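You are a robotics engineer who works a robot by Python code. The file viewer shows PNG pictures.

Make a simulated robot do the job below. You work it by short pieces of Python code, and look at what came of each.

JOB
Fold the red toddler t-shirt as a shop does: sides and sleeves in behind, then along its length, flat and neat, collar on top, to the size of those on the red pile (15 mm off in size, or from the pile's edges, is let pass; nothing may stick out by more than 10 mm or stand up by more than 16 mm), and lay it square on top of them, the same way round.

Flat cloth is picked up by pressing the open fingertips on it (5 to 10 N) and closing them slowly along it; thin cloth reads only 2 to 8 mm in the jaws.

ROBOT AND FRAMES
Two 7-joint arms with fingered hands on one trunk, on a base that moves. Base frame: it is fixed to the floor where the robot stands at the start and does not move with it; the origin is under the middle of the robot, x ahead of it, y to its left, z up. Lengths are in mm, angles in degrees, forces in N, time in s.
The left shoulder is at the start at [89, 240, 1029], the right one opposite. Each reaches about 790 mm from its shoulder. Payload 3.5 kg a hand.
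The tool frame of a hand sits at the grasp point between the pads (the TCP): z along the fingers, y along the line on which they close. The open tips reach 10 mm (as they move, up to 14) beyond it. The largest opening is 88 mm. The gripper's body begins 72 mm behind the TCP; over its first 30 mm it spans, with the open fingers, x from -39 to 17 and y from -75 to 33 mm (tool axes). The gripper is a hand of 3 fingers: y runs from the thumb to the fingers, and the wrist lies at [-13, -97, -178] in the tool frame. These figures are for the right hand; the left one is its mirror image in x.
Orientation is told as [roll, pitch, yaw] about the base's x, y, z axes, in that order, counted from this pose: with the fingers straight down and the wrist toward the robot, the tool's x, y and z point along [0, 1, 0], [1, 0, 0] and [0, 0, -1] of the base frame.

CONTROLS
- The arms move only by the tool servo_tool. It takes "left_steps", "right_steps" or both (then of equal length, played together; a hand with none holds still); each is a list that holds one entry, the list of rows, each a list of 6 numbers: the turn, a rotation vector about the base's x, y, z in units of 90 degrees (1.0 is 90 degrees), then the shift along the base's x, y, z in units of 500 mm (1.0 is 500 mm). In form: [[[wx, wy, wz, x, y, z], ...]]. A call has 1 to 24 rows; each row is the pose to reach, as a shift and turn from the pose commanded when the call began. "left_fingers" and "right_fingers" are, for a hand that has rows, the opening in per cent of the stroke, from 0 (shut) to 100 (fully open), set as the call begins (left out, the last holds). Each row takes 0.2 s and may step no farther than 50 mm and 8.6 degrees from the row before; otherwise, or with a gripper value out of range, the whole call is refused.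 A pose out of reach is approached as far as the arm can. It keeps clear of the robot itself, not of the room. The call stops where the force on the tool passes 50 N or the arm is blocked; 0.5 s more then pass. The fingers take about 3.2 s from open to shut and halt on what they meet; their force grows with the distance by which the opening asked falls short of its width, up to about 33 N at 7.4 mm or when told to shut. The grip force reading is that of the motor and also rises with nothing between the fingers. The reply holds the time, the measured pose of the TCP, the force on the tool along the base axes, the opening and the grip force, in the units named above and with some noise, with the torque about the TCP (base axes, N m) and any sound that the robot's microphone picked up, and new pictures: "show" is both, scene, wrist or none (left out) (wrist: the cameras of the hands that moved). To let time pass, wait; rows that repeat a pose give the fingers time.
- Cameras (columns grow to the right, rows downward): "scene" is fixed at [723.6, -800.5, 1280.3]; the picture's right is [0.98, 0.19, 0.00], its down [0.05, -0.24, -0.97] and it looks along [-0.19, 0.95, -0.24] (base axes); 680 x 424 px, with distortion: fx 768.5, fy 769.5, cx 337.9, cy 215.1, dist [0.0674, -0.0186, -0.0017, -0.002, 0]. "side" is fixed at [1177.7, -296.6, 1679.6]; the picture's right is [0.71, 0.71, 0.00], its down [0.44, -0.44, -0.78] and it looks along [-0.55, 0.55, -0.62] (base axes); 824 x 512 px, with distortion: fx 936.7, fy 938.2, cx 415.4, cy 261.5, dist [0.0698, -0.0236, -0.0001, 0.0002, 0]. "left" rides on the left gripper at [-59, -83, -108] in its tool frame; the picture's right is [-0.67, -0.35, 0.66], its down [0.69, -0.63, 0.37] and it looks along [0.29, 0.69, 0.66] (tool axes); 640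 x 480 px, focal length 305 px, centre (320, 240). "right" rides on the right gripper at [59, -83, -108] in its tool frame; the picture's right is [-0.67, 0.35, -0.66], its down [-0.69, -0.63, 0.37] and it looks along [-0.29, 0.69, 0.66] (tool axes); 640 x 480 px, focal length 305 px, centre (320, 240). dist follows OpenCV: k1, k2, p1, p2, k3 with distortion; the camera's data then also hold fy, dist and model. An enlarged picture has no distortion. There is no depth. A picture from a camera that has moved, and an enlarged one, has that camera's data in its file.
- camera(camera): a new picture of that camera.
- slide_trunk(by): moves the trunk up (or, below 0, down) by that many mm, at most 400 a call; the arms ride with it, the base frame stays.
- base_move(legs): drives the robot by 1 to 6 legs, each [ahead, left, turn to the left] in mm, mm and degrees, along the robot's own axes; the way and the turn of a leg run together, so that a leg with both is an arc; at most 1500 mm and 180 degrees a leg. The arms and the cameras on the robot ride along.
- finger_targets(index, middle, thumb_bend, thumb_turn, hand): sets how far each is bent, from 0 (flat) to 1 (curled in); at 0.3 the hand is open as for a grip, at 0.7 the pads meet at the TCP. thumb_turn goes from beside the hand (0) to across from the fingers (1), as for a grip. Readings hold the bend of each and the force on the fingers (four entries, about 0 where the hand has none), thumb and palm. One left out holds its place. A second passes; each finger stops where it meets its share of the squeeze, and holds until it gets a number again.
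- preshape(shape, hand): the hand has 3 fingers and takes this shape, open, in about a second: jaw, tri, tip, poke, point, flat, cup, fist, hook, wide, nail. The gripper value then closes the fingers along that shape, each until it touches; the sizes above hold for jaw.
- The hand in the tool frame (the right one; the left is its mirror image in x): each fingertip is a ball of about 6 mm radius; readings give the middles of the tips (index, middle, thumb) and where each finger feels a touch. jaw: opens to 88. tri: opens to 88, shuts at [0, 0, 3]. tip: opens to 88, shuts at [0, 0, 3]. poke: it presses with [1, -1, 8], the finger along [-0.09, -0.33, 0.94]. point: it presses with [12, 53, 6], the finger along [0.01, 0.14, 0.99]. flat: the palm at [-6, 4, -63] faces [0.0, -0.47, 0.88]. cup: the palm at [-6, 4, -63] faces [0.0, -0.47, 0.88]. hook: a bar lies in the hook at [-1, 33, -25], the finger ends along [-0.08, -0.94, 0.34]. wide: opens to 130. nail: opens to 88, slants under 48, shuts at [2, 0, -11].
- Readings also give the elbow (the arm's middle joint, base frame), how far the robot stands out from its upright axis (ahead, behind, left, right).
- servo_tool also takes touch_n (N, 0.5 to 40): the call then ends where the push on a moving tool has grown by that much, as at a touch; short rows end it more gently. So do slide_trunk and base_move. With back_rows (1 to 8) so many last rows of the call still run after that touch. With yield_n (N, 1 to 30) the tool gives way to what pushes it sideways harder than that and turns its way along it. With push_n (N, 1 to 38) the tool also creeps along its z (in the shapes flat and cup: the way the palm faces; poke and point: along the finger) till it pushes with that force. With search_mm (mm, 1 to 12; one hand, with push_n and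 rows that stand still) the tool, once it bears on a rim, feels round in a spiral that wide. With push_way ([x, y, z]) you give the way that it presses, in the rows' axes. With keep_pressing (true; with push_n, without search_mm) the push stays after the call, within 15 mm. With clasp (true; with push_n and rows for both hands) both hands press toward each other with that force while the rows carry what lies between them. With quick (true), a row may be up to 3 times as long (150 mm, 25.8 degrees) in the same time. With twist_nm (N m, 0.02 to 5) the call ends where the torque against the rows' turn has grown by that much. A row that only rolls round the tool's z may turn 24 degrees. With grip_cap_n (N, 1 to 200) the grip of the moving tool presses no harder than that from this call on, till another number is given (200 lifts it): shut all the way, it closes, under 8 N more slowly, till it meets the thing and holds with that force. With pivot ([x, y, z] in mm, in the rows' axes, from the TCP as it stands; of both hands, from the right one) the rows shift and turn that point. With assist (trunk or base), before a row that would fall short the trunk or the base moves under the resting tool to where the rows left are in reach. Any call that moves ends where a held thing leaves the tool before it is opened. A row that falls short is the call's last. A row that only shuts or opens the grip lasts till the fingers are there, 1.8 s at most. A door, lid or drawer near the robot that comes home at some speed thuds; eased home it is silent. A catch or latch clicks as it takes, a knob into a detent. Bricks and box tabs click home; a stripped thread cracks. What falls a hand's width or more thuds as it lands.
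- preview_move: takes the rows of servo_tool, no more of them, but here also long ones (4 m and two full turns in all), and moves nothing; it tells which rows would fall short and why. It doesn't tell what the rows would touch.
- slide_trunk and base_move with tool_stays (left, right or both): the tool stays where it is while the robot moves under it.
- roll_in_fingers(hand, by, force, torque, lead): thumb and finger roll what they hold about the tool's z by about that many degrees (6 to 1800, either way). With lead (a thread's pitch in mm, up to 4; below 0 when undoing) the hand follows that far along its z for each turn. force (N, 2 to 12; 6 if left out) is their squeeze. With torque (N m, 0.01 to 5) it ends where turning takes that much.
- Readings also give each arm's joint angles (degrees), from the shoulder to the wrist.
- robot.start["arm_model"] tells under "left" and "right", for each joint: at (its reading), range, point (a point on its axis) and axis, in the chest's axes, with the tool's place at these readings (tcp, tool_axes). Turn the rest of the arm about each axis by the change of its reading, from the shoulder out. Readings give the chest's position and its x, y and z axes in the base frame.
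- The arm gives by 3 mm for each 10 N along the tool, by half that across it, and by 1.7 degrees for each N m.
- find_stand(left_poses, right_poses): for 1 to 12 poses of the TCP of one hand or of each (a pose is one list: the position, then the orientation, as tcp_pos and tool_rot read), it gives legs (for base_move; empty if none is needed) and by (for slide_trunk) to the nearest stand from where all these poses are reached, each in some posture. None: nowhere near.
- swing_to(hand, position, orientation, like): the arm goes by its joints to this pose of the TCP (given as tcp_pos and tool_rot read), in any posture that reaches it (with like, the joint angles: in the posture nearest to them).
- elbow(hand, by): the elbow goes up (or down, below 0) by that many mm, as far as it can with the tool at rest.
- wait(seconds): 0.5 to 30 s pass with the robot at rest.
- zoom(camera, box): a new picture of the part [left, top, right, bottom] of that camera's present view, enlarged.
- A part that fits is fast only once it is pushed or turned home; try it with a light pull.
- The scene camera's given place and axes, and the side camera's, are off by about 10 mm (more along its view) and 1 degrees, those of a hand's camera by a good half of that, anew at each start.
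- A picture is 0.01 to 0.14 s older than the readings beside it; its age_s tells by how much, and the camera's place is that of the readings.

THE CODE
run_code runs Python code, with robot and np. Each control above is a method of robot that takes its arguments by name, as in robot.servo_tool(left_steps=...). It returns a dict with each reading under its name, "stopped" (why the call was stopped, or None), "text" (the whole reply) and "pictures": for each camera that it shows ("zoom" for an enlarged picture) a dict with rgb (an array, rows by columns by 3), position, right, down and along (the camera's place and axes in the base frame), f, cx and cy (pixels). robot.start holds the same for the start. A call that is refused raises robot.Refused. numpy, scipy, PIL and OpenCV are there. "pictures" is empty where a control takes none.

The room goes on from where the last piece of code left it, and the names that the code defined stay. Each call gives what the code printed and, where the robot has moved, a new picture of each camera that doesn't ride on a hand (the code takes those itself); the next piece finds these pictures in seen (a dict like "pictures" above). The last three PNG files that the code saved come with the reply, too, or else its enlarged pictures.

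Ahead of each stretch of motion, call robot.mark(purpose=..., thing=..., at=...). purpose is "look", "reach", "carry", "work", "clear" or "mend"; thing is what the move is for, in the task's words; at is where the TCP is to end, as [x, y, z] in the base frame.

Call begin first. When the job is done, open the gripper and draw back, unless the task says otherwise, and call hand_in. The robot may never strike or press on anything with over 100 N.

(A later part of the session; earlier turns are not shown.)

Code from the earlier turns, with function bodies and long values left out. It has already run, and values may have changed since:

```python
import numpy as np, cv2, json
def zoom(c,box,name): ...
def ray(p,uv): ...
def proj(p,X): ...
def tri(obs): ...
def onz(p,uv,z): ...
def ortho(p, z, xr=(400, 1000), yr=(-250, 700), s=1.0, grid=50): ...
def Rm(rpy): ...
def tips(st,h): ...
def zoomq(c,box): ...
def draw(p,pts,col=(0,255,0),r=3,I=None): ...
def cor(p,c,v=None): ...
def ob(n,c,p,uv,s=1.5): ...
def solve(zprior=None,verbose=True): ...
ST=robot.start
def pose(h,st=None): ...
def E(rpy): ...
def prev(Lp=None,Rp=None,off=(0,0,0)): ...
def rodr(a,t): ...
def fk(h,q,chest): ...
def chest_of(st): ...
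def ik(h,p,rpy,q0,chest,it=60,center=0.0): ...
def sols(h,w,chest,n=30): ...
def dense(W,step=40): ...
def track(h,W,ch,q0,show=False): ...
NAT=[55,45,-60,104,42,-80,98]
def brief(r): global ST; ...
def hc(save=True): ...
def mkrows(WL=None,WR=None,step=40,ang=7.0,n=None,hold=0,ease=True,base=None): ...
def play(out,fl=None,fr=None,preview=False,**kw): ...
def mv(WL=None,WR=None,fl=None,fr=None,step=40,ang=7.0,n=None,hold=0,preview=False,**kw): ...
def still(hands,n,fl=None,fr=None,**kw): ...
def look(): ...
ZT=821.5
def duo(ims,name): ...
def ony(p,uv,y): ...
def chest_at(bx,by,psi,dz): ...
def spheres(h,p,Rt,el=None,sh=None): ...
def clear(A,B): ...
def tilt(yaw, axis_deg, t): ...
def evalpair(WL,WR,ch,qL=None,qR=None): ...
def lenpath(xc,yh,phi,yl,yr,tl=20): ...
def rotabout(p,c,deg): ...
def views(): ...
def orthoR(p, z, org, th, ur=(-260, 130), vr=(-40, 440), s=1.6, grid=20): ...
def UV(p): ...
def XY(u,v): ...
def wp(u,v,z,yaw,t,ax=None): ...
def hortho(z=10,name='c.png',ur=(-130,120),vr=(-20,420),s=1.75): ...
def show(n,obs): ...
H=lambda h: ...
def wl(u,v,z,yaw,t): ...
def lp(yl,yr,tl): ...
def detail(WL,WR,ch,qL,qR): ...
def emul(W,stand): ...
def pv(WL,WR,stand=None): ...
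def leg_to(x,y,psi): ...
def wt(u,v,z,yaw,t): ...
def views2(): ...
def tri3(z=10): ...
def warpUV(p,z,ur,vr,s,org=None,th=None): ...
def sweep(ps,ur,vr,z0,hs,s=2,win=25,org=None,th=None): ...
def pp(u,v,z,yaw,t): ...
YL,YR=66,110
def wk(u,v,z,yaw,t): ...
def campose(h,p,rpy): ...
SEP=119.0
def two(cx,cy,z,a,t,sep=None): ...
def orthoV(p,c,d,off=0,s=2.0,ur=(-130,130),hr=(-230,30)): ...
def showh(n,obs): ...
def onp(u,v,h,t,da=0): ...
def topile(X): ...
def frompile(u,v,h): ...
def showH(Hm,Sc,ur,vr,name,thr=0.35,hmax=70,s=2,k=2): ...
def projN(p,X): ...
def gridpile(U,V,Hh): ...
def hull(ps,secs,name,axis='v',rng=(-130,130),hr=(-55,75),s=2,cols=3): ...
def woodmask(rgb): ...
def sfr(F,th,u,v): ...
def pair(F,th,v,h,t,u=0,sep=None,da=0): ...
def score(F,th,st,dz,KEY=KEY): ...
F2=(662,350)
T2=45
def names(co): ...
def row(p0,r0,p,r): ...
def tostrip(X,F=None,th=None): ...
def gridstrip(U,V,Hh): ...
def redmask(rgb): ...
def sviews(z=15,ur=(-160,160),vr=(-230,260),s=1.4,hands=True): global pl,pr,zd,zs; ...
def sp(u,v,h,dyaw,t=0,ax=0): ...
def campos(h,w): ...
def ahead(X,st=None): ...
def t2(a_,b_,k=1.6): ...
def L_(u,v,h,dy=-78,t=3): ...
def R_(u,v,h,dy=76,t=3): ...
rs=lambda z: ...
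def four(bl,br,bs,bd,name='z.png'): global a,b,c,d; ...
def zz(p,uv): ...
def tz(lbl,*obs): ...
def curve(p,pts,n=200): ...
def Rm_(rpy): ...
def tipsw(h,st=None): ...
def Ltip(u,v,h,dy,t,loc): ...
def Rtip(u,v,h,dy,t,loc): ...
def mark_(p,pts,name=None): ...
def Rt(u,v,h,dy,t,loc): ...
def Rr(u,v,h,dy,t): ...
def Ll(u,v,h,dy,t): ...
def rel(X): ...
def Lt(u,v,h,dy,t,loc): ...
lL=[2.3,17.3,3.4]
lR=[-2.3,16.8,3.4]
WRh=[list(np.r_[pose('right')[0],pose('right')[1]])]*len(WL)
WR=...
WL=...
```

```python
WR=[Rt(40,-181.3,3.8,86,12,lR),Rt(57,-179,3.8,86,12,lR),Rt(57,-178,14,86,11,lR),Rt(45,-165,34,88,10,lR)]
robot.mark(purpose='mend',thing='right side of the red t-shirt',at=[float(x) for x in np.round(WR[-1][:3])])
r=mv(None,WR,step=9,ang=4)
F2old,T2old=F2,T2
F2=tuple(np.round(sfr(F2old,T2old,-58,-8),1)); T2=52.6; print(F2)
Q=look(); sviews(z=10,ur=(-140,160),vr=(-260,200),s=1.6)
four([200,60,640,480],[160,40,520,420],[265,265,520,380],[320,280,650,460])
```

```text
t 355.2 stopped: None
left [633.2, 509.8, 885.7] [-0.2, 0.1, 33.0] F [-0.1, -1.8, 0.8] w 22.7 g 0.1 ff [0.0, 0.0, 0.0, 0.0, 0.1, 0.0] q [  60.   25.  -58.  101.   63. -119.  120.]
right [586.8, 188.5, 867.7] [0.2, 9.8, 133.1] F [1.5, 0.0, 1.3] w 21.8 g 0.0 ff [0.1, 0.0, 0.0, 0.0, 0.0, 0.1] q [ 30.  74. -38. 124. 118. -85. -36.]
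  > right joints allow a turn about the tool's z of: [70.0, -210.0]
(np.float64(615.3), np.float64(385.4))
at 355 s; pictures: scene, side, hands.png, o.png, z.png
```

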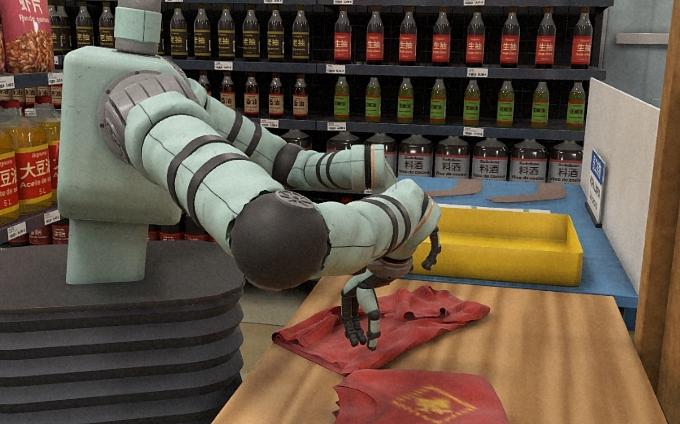

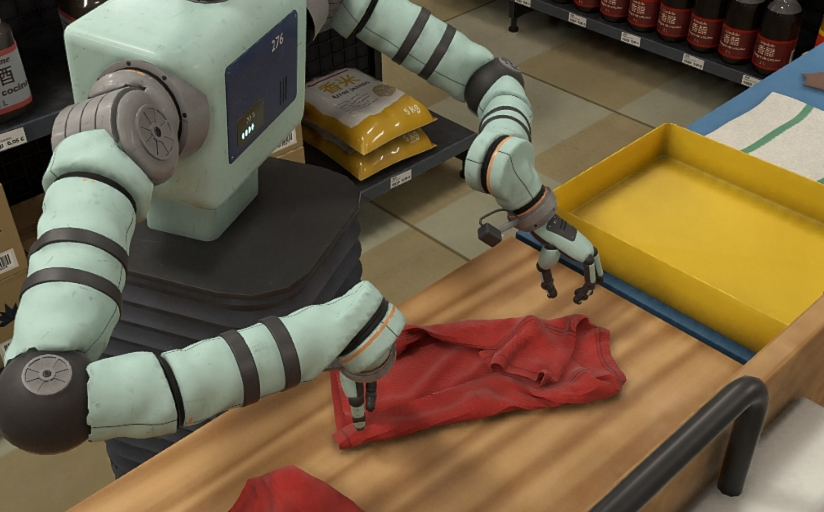

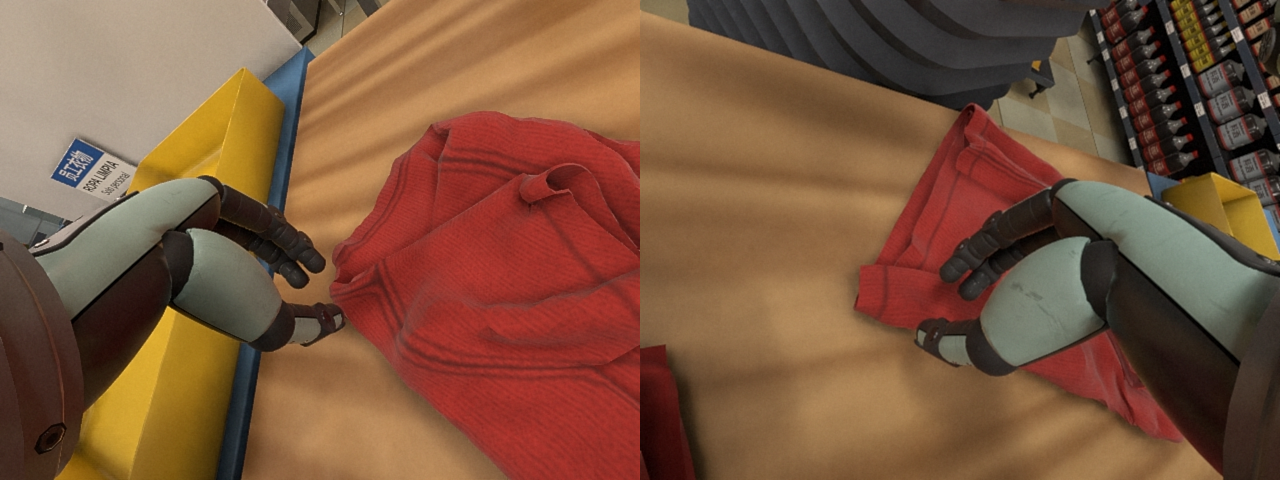

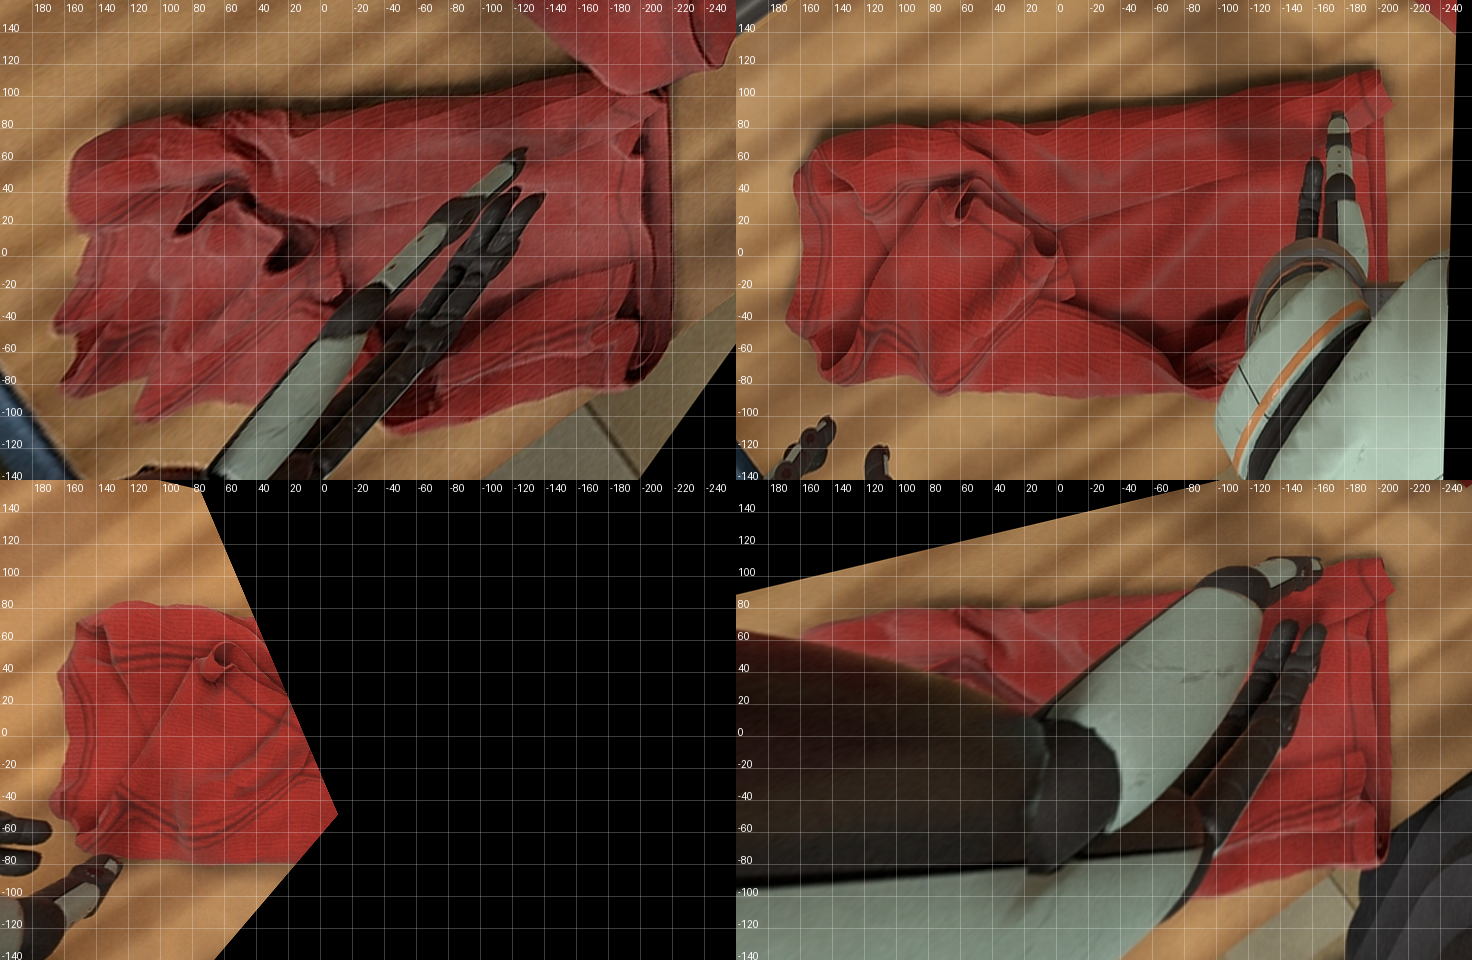

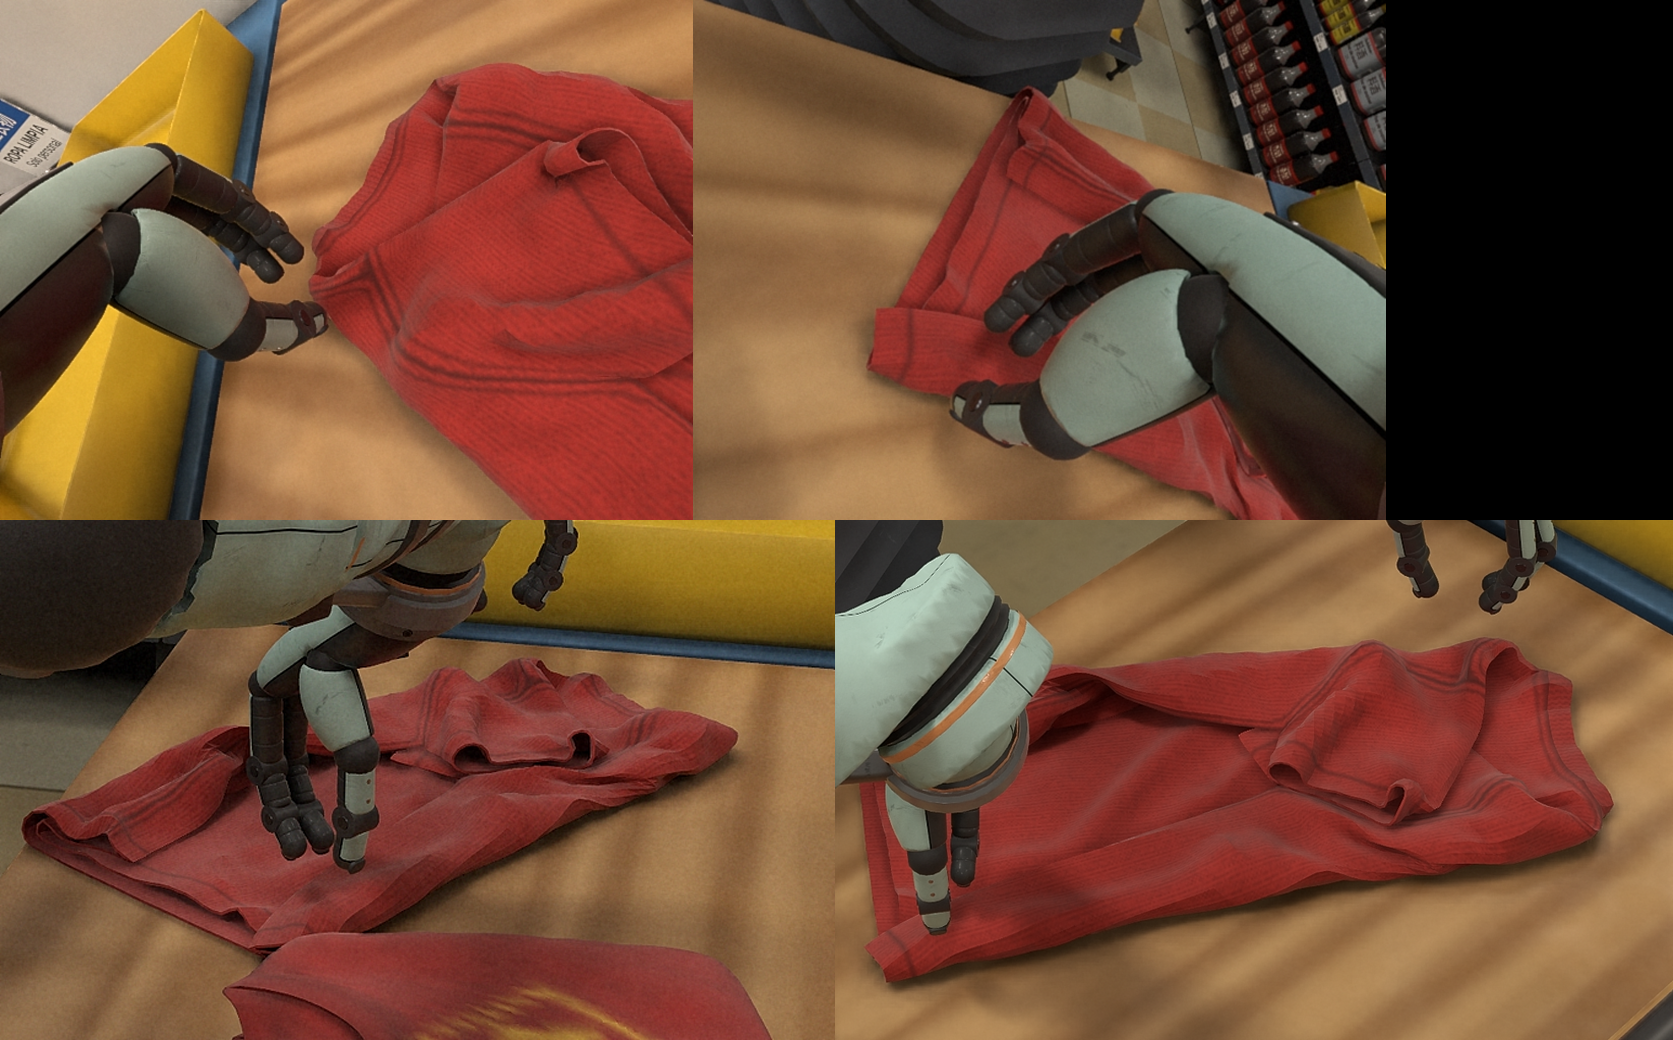

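```python
lO=[0,0,3.2]
def Lp(u,v,h,dy=-6,t=0): return Lt(u,v,h,dy,t,lO)
def Rp(u,v,h,dy=6,t=0): return Rt(u,v,h,dy,t,lO)
WL=[Lp(-66,104,46),Lp(-66,102,22),Lp(-66,102,2),Lp(-66,102,22),Lp(-66,88,36),Lp(-67,70,24),Lp(-67,69,2),Lp(-67,69,24),Lp(-67,50,40)]
WRh=[list(np.r_[pose('right')[0],pose('right')[1]])]*12
pv(WL,None)
detail([Lp(-66,102,2),Lp(-67,69,2),Lp(-67,-30,2),Lp(-67,-65,2),Lp(-67,-150,2,-20)],WRh,chest_of(ST),ST['left_joint angles'],ST['right_joint angles'])
```

```text
['every row is in reach']
[625. 507. 833.] [  56.   19.  -61.   93.   58. -123.  133.] 0 39 [ 312.  269. -144.] | [ 30.  73. -38. 123. 118. -86. -36.] 0 21 | 145
[604. 481. 833.] [  54.   17.  -61.   97.   59. -130.  140.] 0 32 [ 303.  260. -159.] | [ 30.  72. -37. 123. 118. -87. -36.] 0 21 | 116
[544. 402. 833.] [  34.   -1.  -55.  104.   46. -151.  140.] 0 13 [ 217.  194. -242.] | [ 30.  72. -37. 123. 118. -87. -35.] 0 21 | 47
[523. 374. 833.] [  24.   -8.  -55.  105.   31. -148.  131.] 0 15 [ 168.  163. -263.] | [ 29.  72. -36. 123. 118. -88. -35.] 0 21 | 38
[471. 307. 833.] [  17.  -10.  -67.  109.   23. -144.  121.] 0 13 [ 127.  156. -277.] | [ 29.  71. -35. 123. 118. -88. -35.] 0 21 | 86
at 355 s; pictures: scene, side
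```

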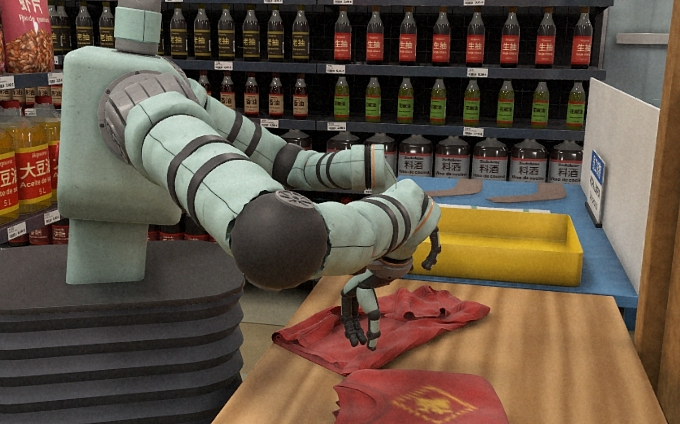

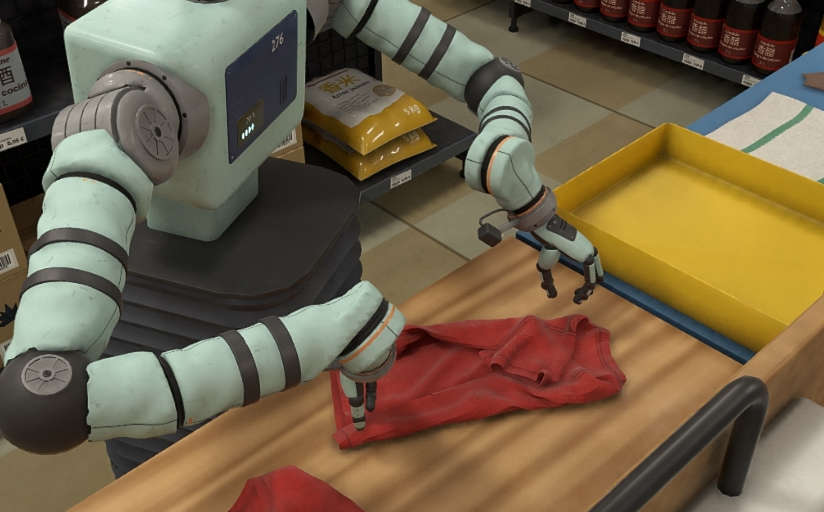

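```python
robot.mark(purpose='work',thing='left side fold of the red t-shirt',at=[float(x) for x in np.round(Lp(-66,102,2)[:3])])
r=mv([Lp(-66,104,44),Lp(-66,102,20),Lp(-66,102,2)],None,fl=62,step=11,ang=5)
print(tipsw('left'))
Q=look()
four([200,120,560,440],[300,100,640,480],[360,270,500,340],[470,280,650,420])
```

```text
t 357.1 stopped: None
left [624.6, 506.3, 833.5] [0.4, 0.1, 46.5] F [0.4, -0.5, 3.2] w 52.8 g 0.1 ff [0.0, 0.0, 0.0, 0.0, 0.0, 0.0] q [  56.   19.  -60.   94.   59. -124.  134.]
right [586.5, 188.4, 867.6] [0.2, 9.8, 133.0] F [1.5, -0.1, 1.1] w 21.8 g 0.1 ff [0.0, 0.0, 0.0, 0.0, 0.0, 0.0] q [ 30.  74. -38. 124. 118. -85. -36.]
  > left joints allow a turn about the tool's z of: [190.0, -40.0]
[[-57.5 134.4   8.9]
 [-71.3 135.4   8.9]
 [-69.1  68.5  10.4]]
at 357 s; pictures: scene, side, tips.png, hands.png, z.png
```

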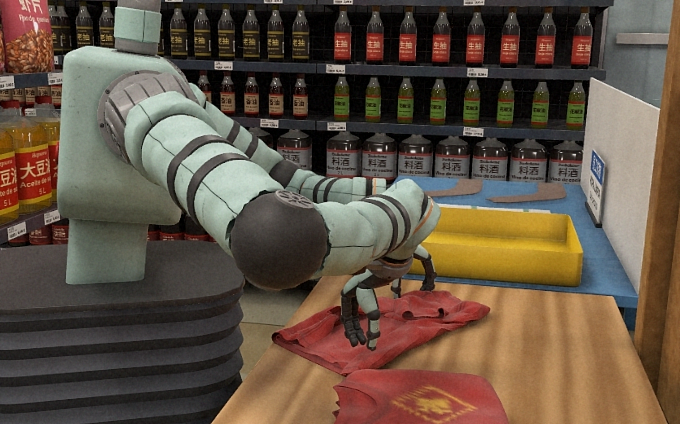

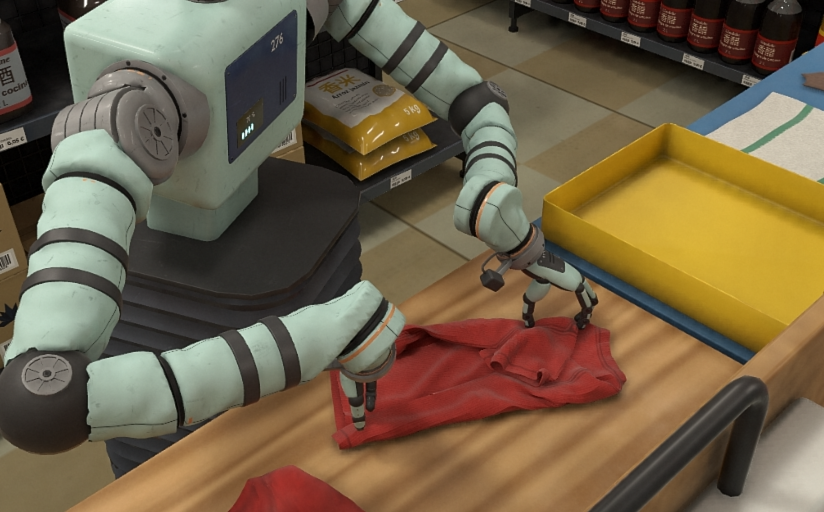

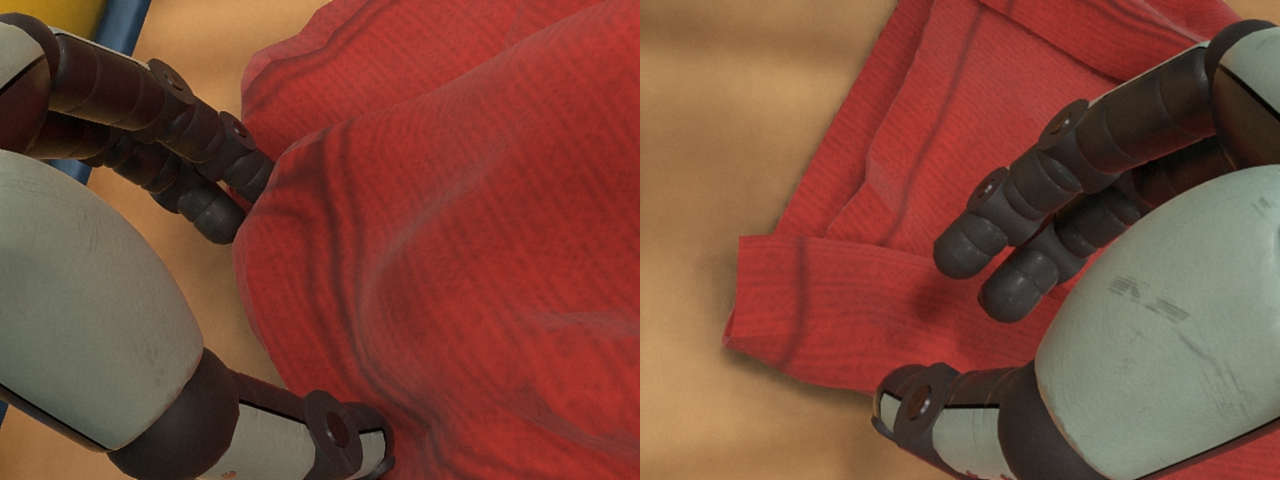

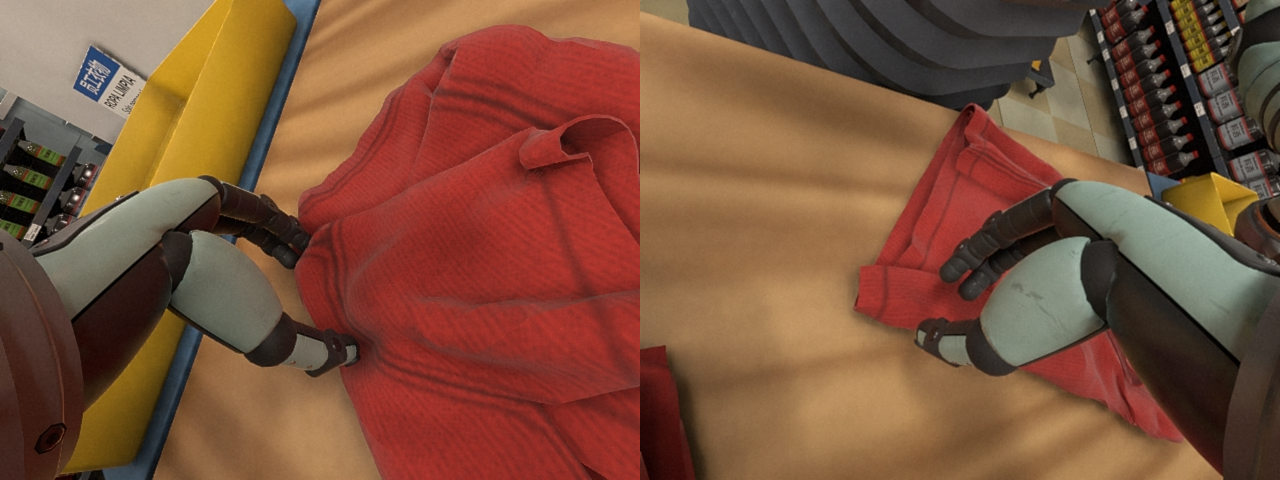

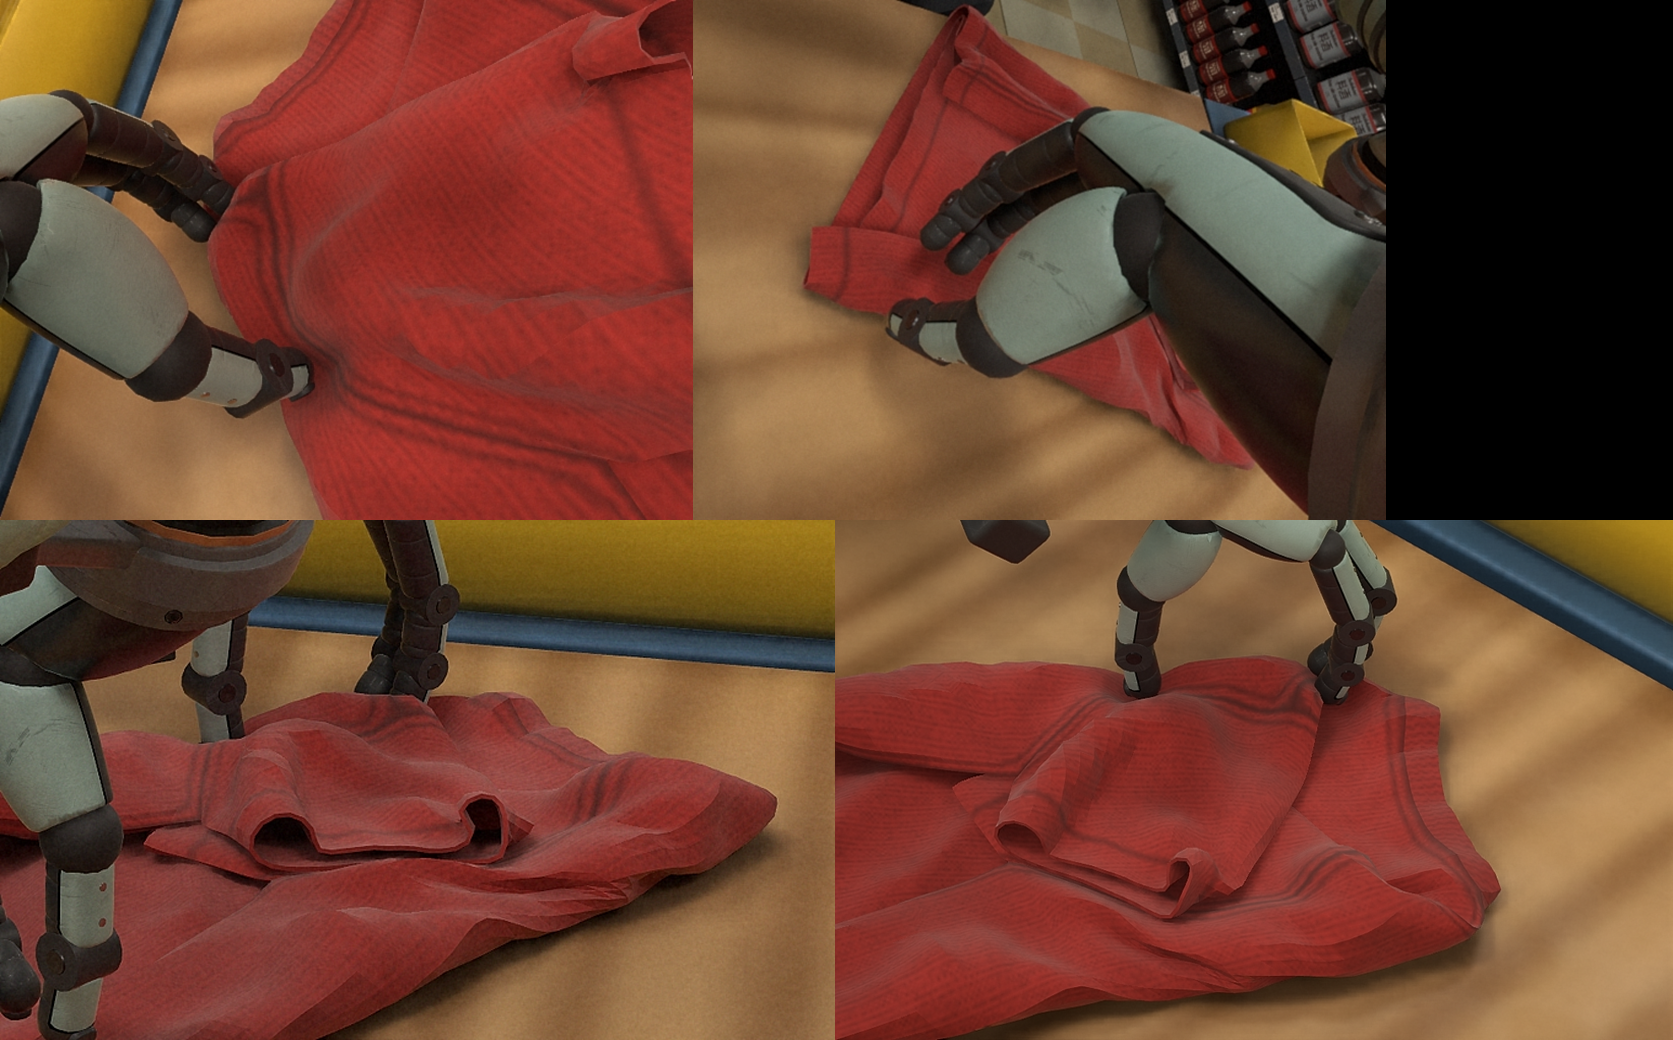

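```python
r=mv([Lp(-66,102,24),Lp(-68,88,32),Lp(-70,75,22),Lp(-70,74,1.2)],None,step=15,ang=5)
print(tipsw('left'))
r=mv([Lp(-70,74,24),Lp(-70,60,42,-14),Lp(-72,30,48,-30)],None,step=16,ang=6)
Q=look(); sviews(z=10,ur=(-140,160),vr=(-260,200),s=1.6)
four([200,60,640,480],[300,100,640,480],[330,270,500,350],[440,280,650,430])
```

```text
t 358.7 stopped: None
left [604.8, 486.7, 832.9] [-0.2, -0.2, 46.9] F [1.0, -0.1, 3.7] w 53.1 g 0.0 ff [0.0, 0.0, 0.0, 0.0, 0.0, 0.0] q [  54.   18.  -61.   98.   59. -130.  140.]
right [586.4, 188.4, 867.6] [0.2, 9.8, 133.0] F [1.5, 0.2, 0.9] w 21.8 g 0.0 ff [0.0, 0.1, 0.0, 0.0, 0.1, 0.0] q [ 30.  74. -38. 124. 118. -85. -36.]
  > left joints allow a turn about the tool's z of: [330.0, -30.0]
[[-60.9 107.7   8.6]
 [-75.3 107.8   8.4]
 [-72.7  40.9   9.6]]
t 360.5 stopped: None
left [575.9, 453.1, 877.4] [0.1, 0.0, 22.5] F [-0.2, -1.7, 0.5] w 53.1 g 0.1 ff [0.1, 0.0, 0.1, 0.0, 0.0, 0.0] q [  56.   24.  -62.  114.   62. -124.  122.]
right [586.6, 188.6, 867.6] [0.2, 9.8, 133.0] F [1.7, 0.4, 1.2] w 21.8 g 0.1 ff [0.1, 0.0, 0.1, 0.0, 0.1, 0.0] q [ 30.  74. -38. 124. 118. -85. -36.]
  > left joints allow a turn about the tool's z of: [320.0, -30.0]
at 360 s; pictures: scene, side, hands.png, o.png, z.png
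```

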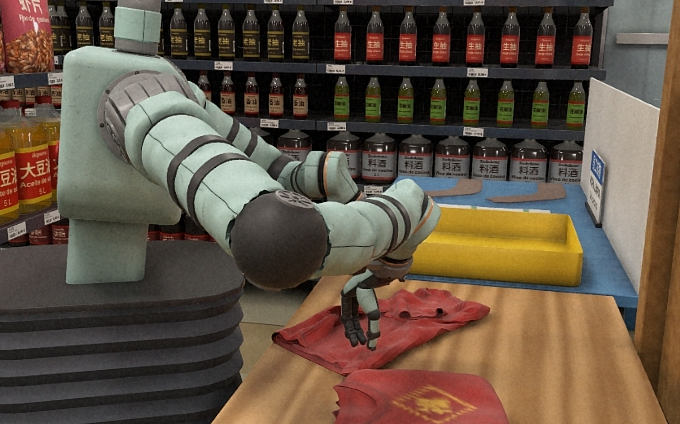

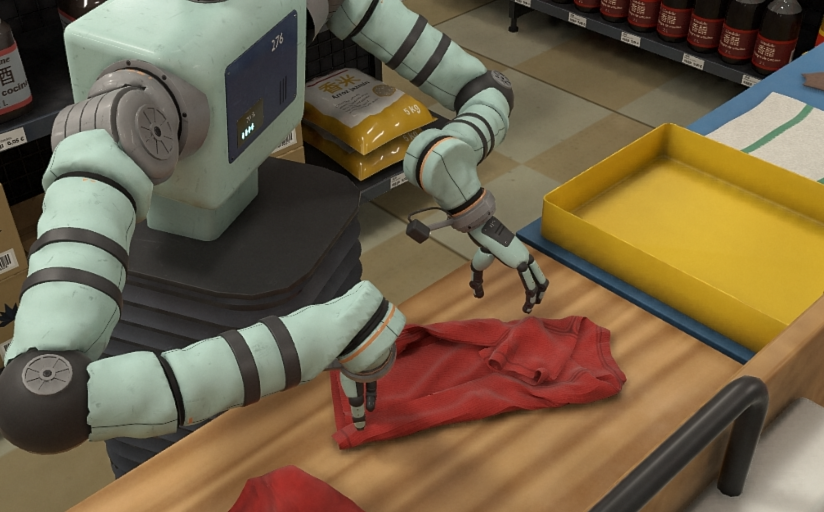

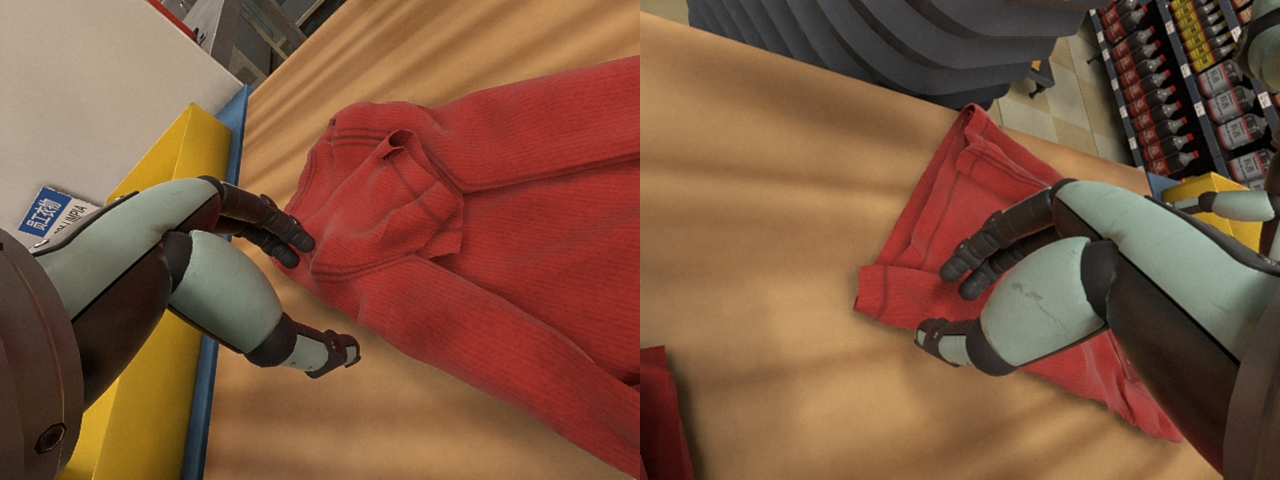

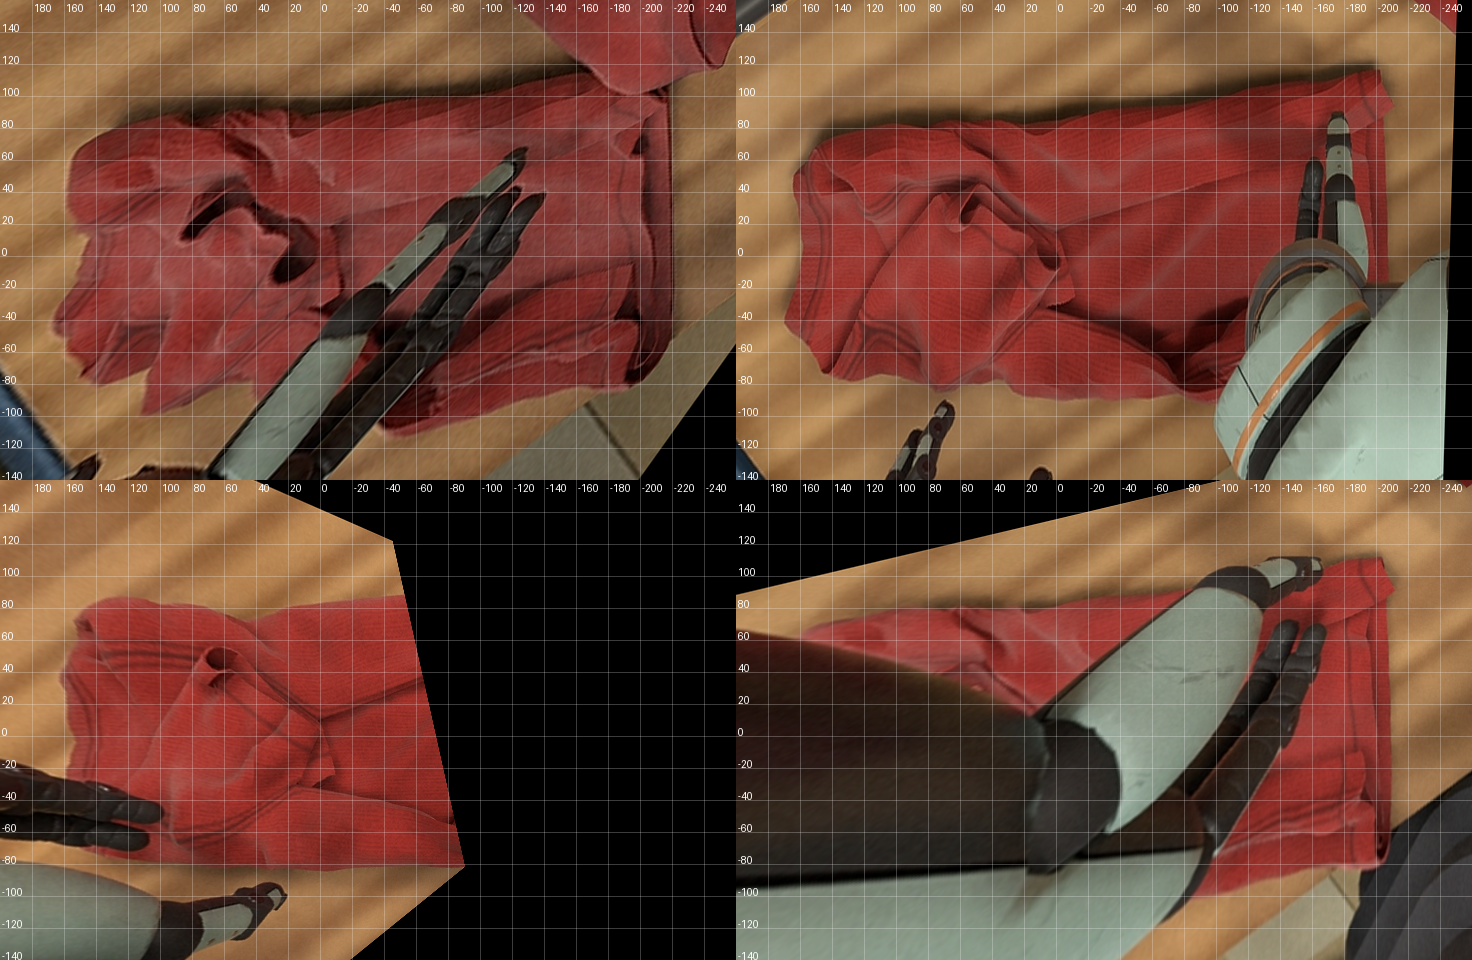

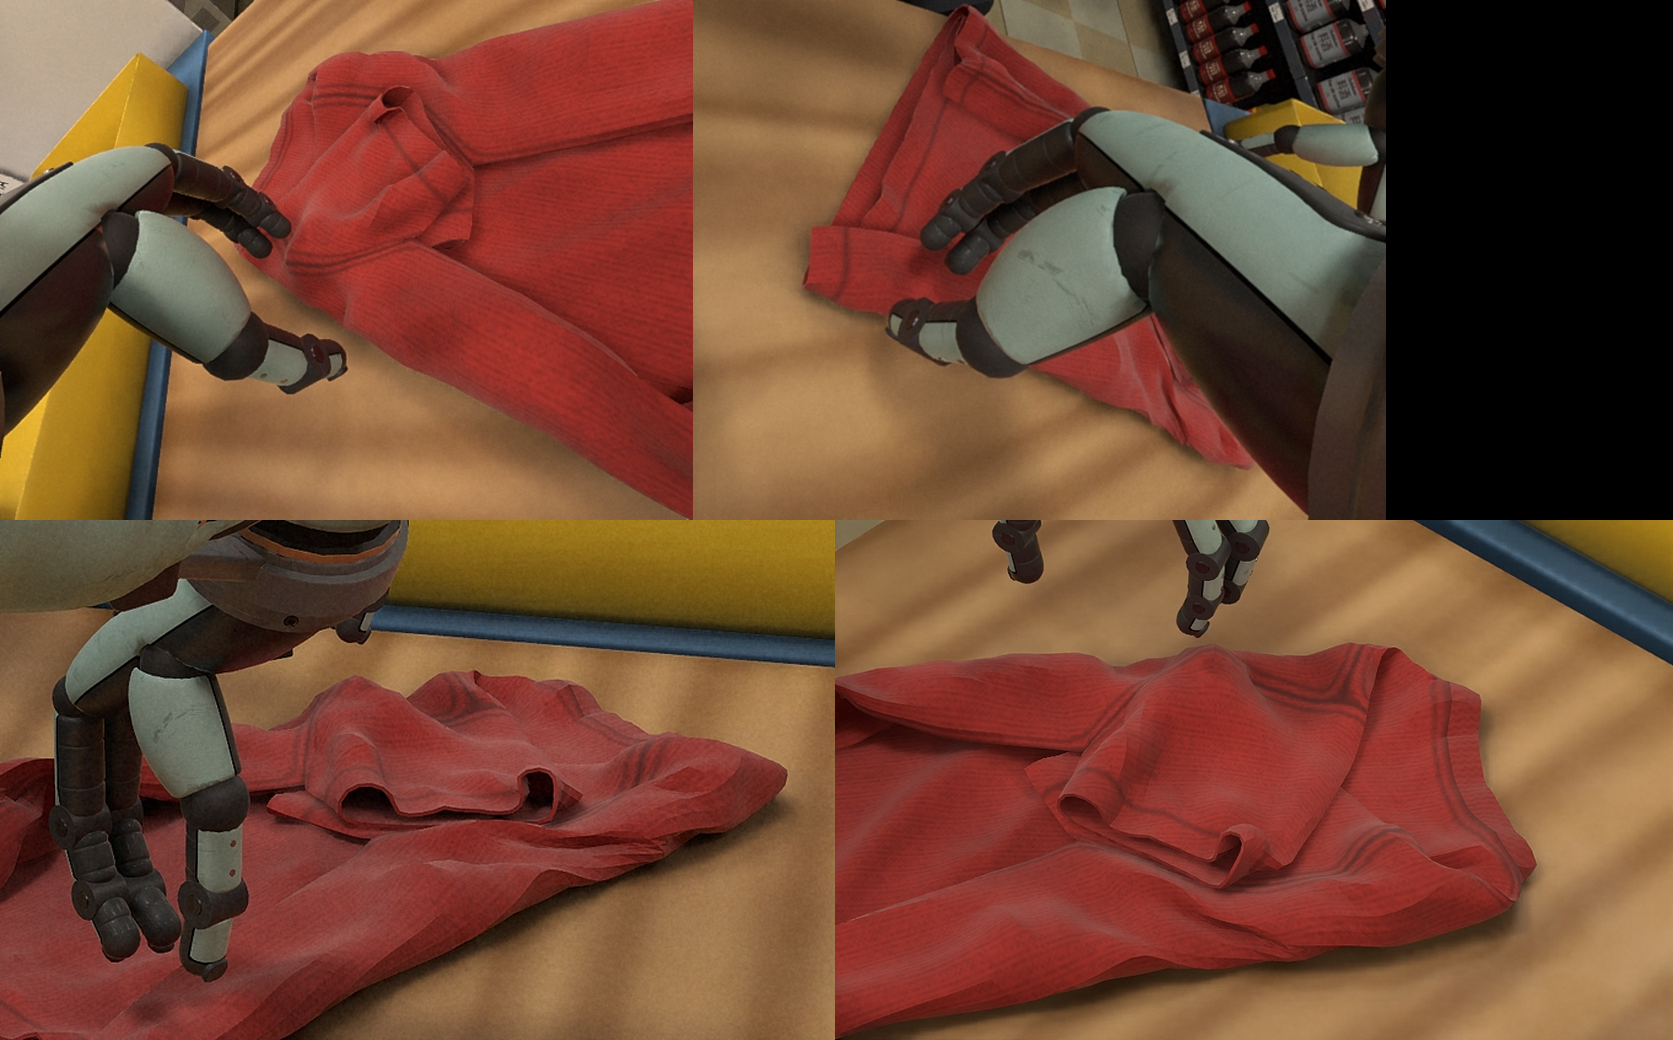

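```python
s0=cor(robot.start['pictures']['side'],'side'); c0=cor(robot.start['pictures']['scene'],'scene')
i1=orthoR(s0,ZT+3,np.array([690.,350.]),90,(-300,300),(-280,280),1.4); i2=orthoR(c0,ZT+3,np.array([690.,350.]),90,(-300,300),(-280,280),1.4)
duo([i1,i2],'st.png')
```

```text
at 360 s; pictures: st.png
```

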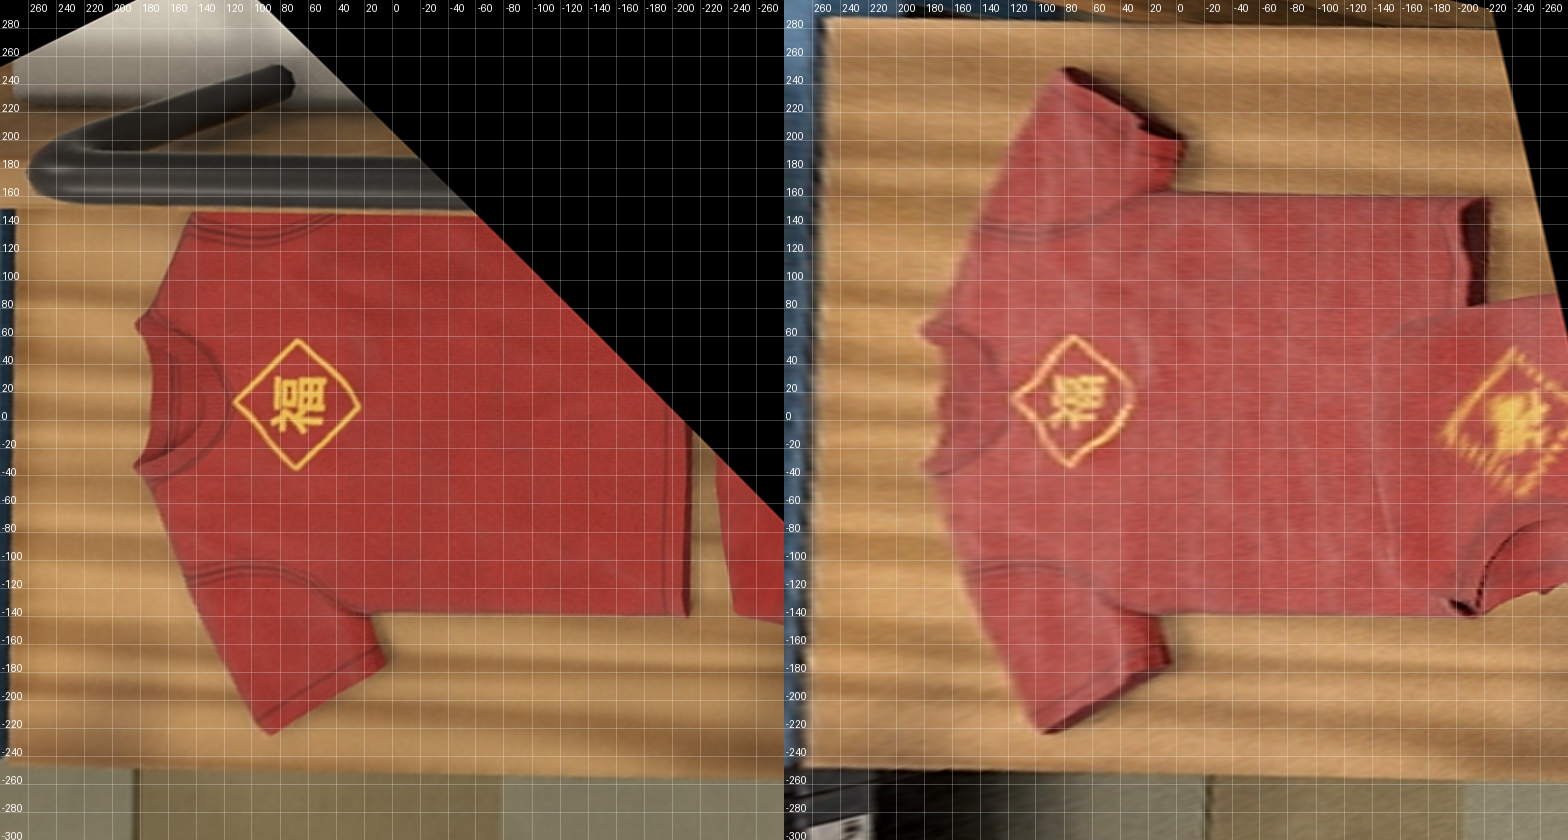

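```python
print(SEP,YL,YR,NAT)
def foldpath():
    P=[pair(F2,T2,v,h,t) for v,h,t in [(-215,35,0),(-212,0,0),(-190,70,5),(-120,150,10),(-20,170,15),(80,120,20),(150,15,22),(160,0,0),(120,120,0),(60,230,0)]]
    return [p[0] for p in P],[p[1] for p in P]
WLf,WRf=foldpath()
WLs=[Lp(-65,35,3,-70,0),Lp(-65,-80,3,-70,0),Lp(-62,-195,3,-70,5),Lp(45,128,1,-50,0),Lp(45,128,1,-50,0),Lp(45,128,1,-50,0)]
WRs=[Rp(-45,128,1,60,0),Rp(-45,128,1,60,0),Rp(-45,128,1,60,0),Rp(65,35,3,65,0),Rp(65,-80,3,65,0),Rp(65,-195,3,65,0)]
res=[]
import itertools,time
t0=time.time()
for bx,by,psi,dz in itertools.product((110,150,190),(130,190,250),(25,38,50),(140,)):
    ch=chest_at(bx,by,psi,dz)
    res.append((bx,by,psi,dz,evalpair(WLf,WRf,ch),evalpair(WLs,WRs,ch)))
for x in res: print(x)
print(time.time()-t0)
```

```text
119.0 66 110 [55, 45, -60, 104, 42, -80, 98]
(110, 130, 25, 140, (136, 0, 18), (1224, 0, 13))
(110, 130, 38, 140, (1492, 0, 18), (1270, 0, 13))
(110, 130, 50, 140, (1425, 0, 18), (155, 13, 13))
(110, 190, 25, 140, (1236, 0, 18), (1231, 0, 13))
(110, 190, 38, 140, (1665, 0, 18), (79, 0, 13))
(110, 190, 50, 140, (1388, 0, 18), (141, 8, 13))
(110, 250, 25, 140, (1252, 0, 18), (8, 15, 13))
(110, 250, 38, 140, (35, 3, 18), (72, 0, 13))
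(110, 250, 50, 140, (1129, 0, 18), (176, 0, 13))
(150, 130, 25, 140, (111, 0, 18), (1326, 0, 13))
(150, 130, 38, 140, (1722, 0, 18), (1249, 0, 13))
(150, 130, 50, 140, (1512, 0, 18), (108, 1, 13))
(150, 190, 25, 140, (1374, 0, 18), (1260, 0, 13))
(150, 190, 38, 140, (1432, 0, 18), (21, 0, 13))
(150, 190, 50, 140, (1545, 0, 18), (101, 0, 13))
(150, 250, 25, 140, (1374, 0, 18), (0, 24, 13))
(150, 250, 38, 140, (103, 0, 18), (17, 3, 13))
(150, 250, 50, 140, (250, 0, 18), (157, 0, 13))
(190, 130, 25, 140, (1426, 0, 18), (1261, 0, 13))
(190, 130, 38, 140, (1443, 0, 18), (0, 15, 13))
(190, 130, 50, 140, (149, 0, 18), (49, 7, 13))
(190, 190, 25, 140, (154, 0, 18), (0, 15, 13))
(190, 190, 38, 140, (114, 0, 18), (0, 10, 13))
(190, 190, 50, 140, (1652, 0, 18), (40, 0, 13))
(190, 250, 25, 140, (175, 0, 18), (0, 16, 13))
(190, 250, 38, 140, (152, 0, 18), (0, 8, 13))
(190, 250, 50, 140, (219, 0, 18), (100, 0, 13))
4.4542741775512695
at 360 s; pictures: none, as the robot has not moved
```

```python
def dens(P,n=3):
    P=np.array(P,float); out=[P[0]]
    for a_,b_ in zip(P[:-1],P[1:]):
        for k in range(1,n+1): out.append(a_+(b_-a_)*k/n)
    return out
def foldpath(dv=0,du=0,da=0):
    P=[pair(F2,T2,v+dv,h,t,du,None,da) for v,h,t in dens([(160,0,0),(150,15,20),(80,120,18),(-20,170,12),(-120,150,8),(-190,70,4),(-212,0,0)],2)]
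    return [p[0] for p in P],[p[1] for p in P]
WLf,WRf=foldpath()
res=[]
for bx,by,psi,dz in itertools.product((20,60,100,140),(120,180,240,300),(10,25,40),(140,)):
    res.append((bx,by,psi,dz,evalpair(WLf,WRf,chest_at(bx,by,psi,dz))))
for x in sorted(res,key=lambda x:(x[4][0],-x[4][1]))[:16]: print(x)
```

```text
(140, 300, 25, 140, (20, 0, 18))
(140, 300, 40, 140, (34, 0, 18))
(100, 300, 40, 140, (42, 0, 18))
(100, 240, 40, 140, (53, 0, 18))
(140, 120, 40, 140, (56, 4, 18))
(140, 300, 10, 140, (68, 0, 18))
(100, 300, 10, 140, (105, 0, 18))
(140, 240, 10, 140, (109, 0, 18))
(140, 120, 25, 140, (128, 9, 18))
(140, 180, 10, 140, (152, 0, 18))
(100, 180, 10, 140, (188, 0, 18))
(60, 120, 25, 140, (194, 0, 18))
(140, 120, 10, 140, (204, 0, 18))
(60, 180, 10, 140, (225, 4, 18))
(20, 120, 25, 140, (229, 0, 18))
(60, 120, 10, 140, (272, 13, 18))
at 360 s; pictures: none, as the robot has not moved
```

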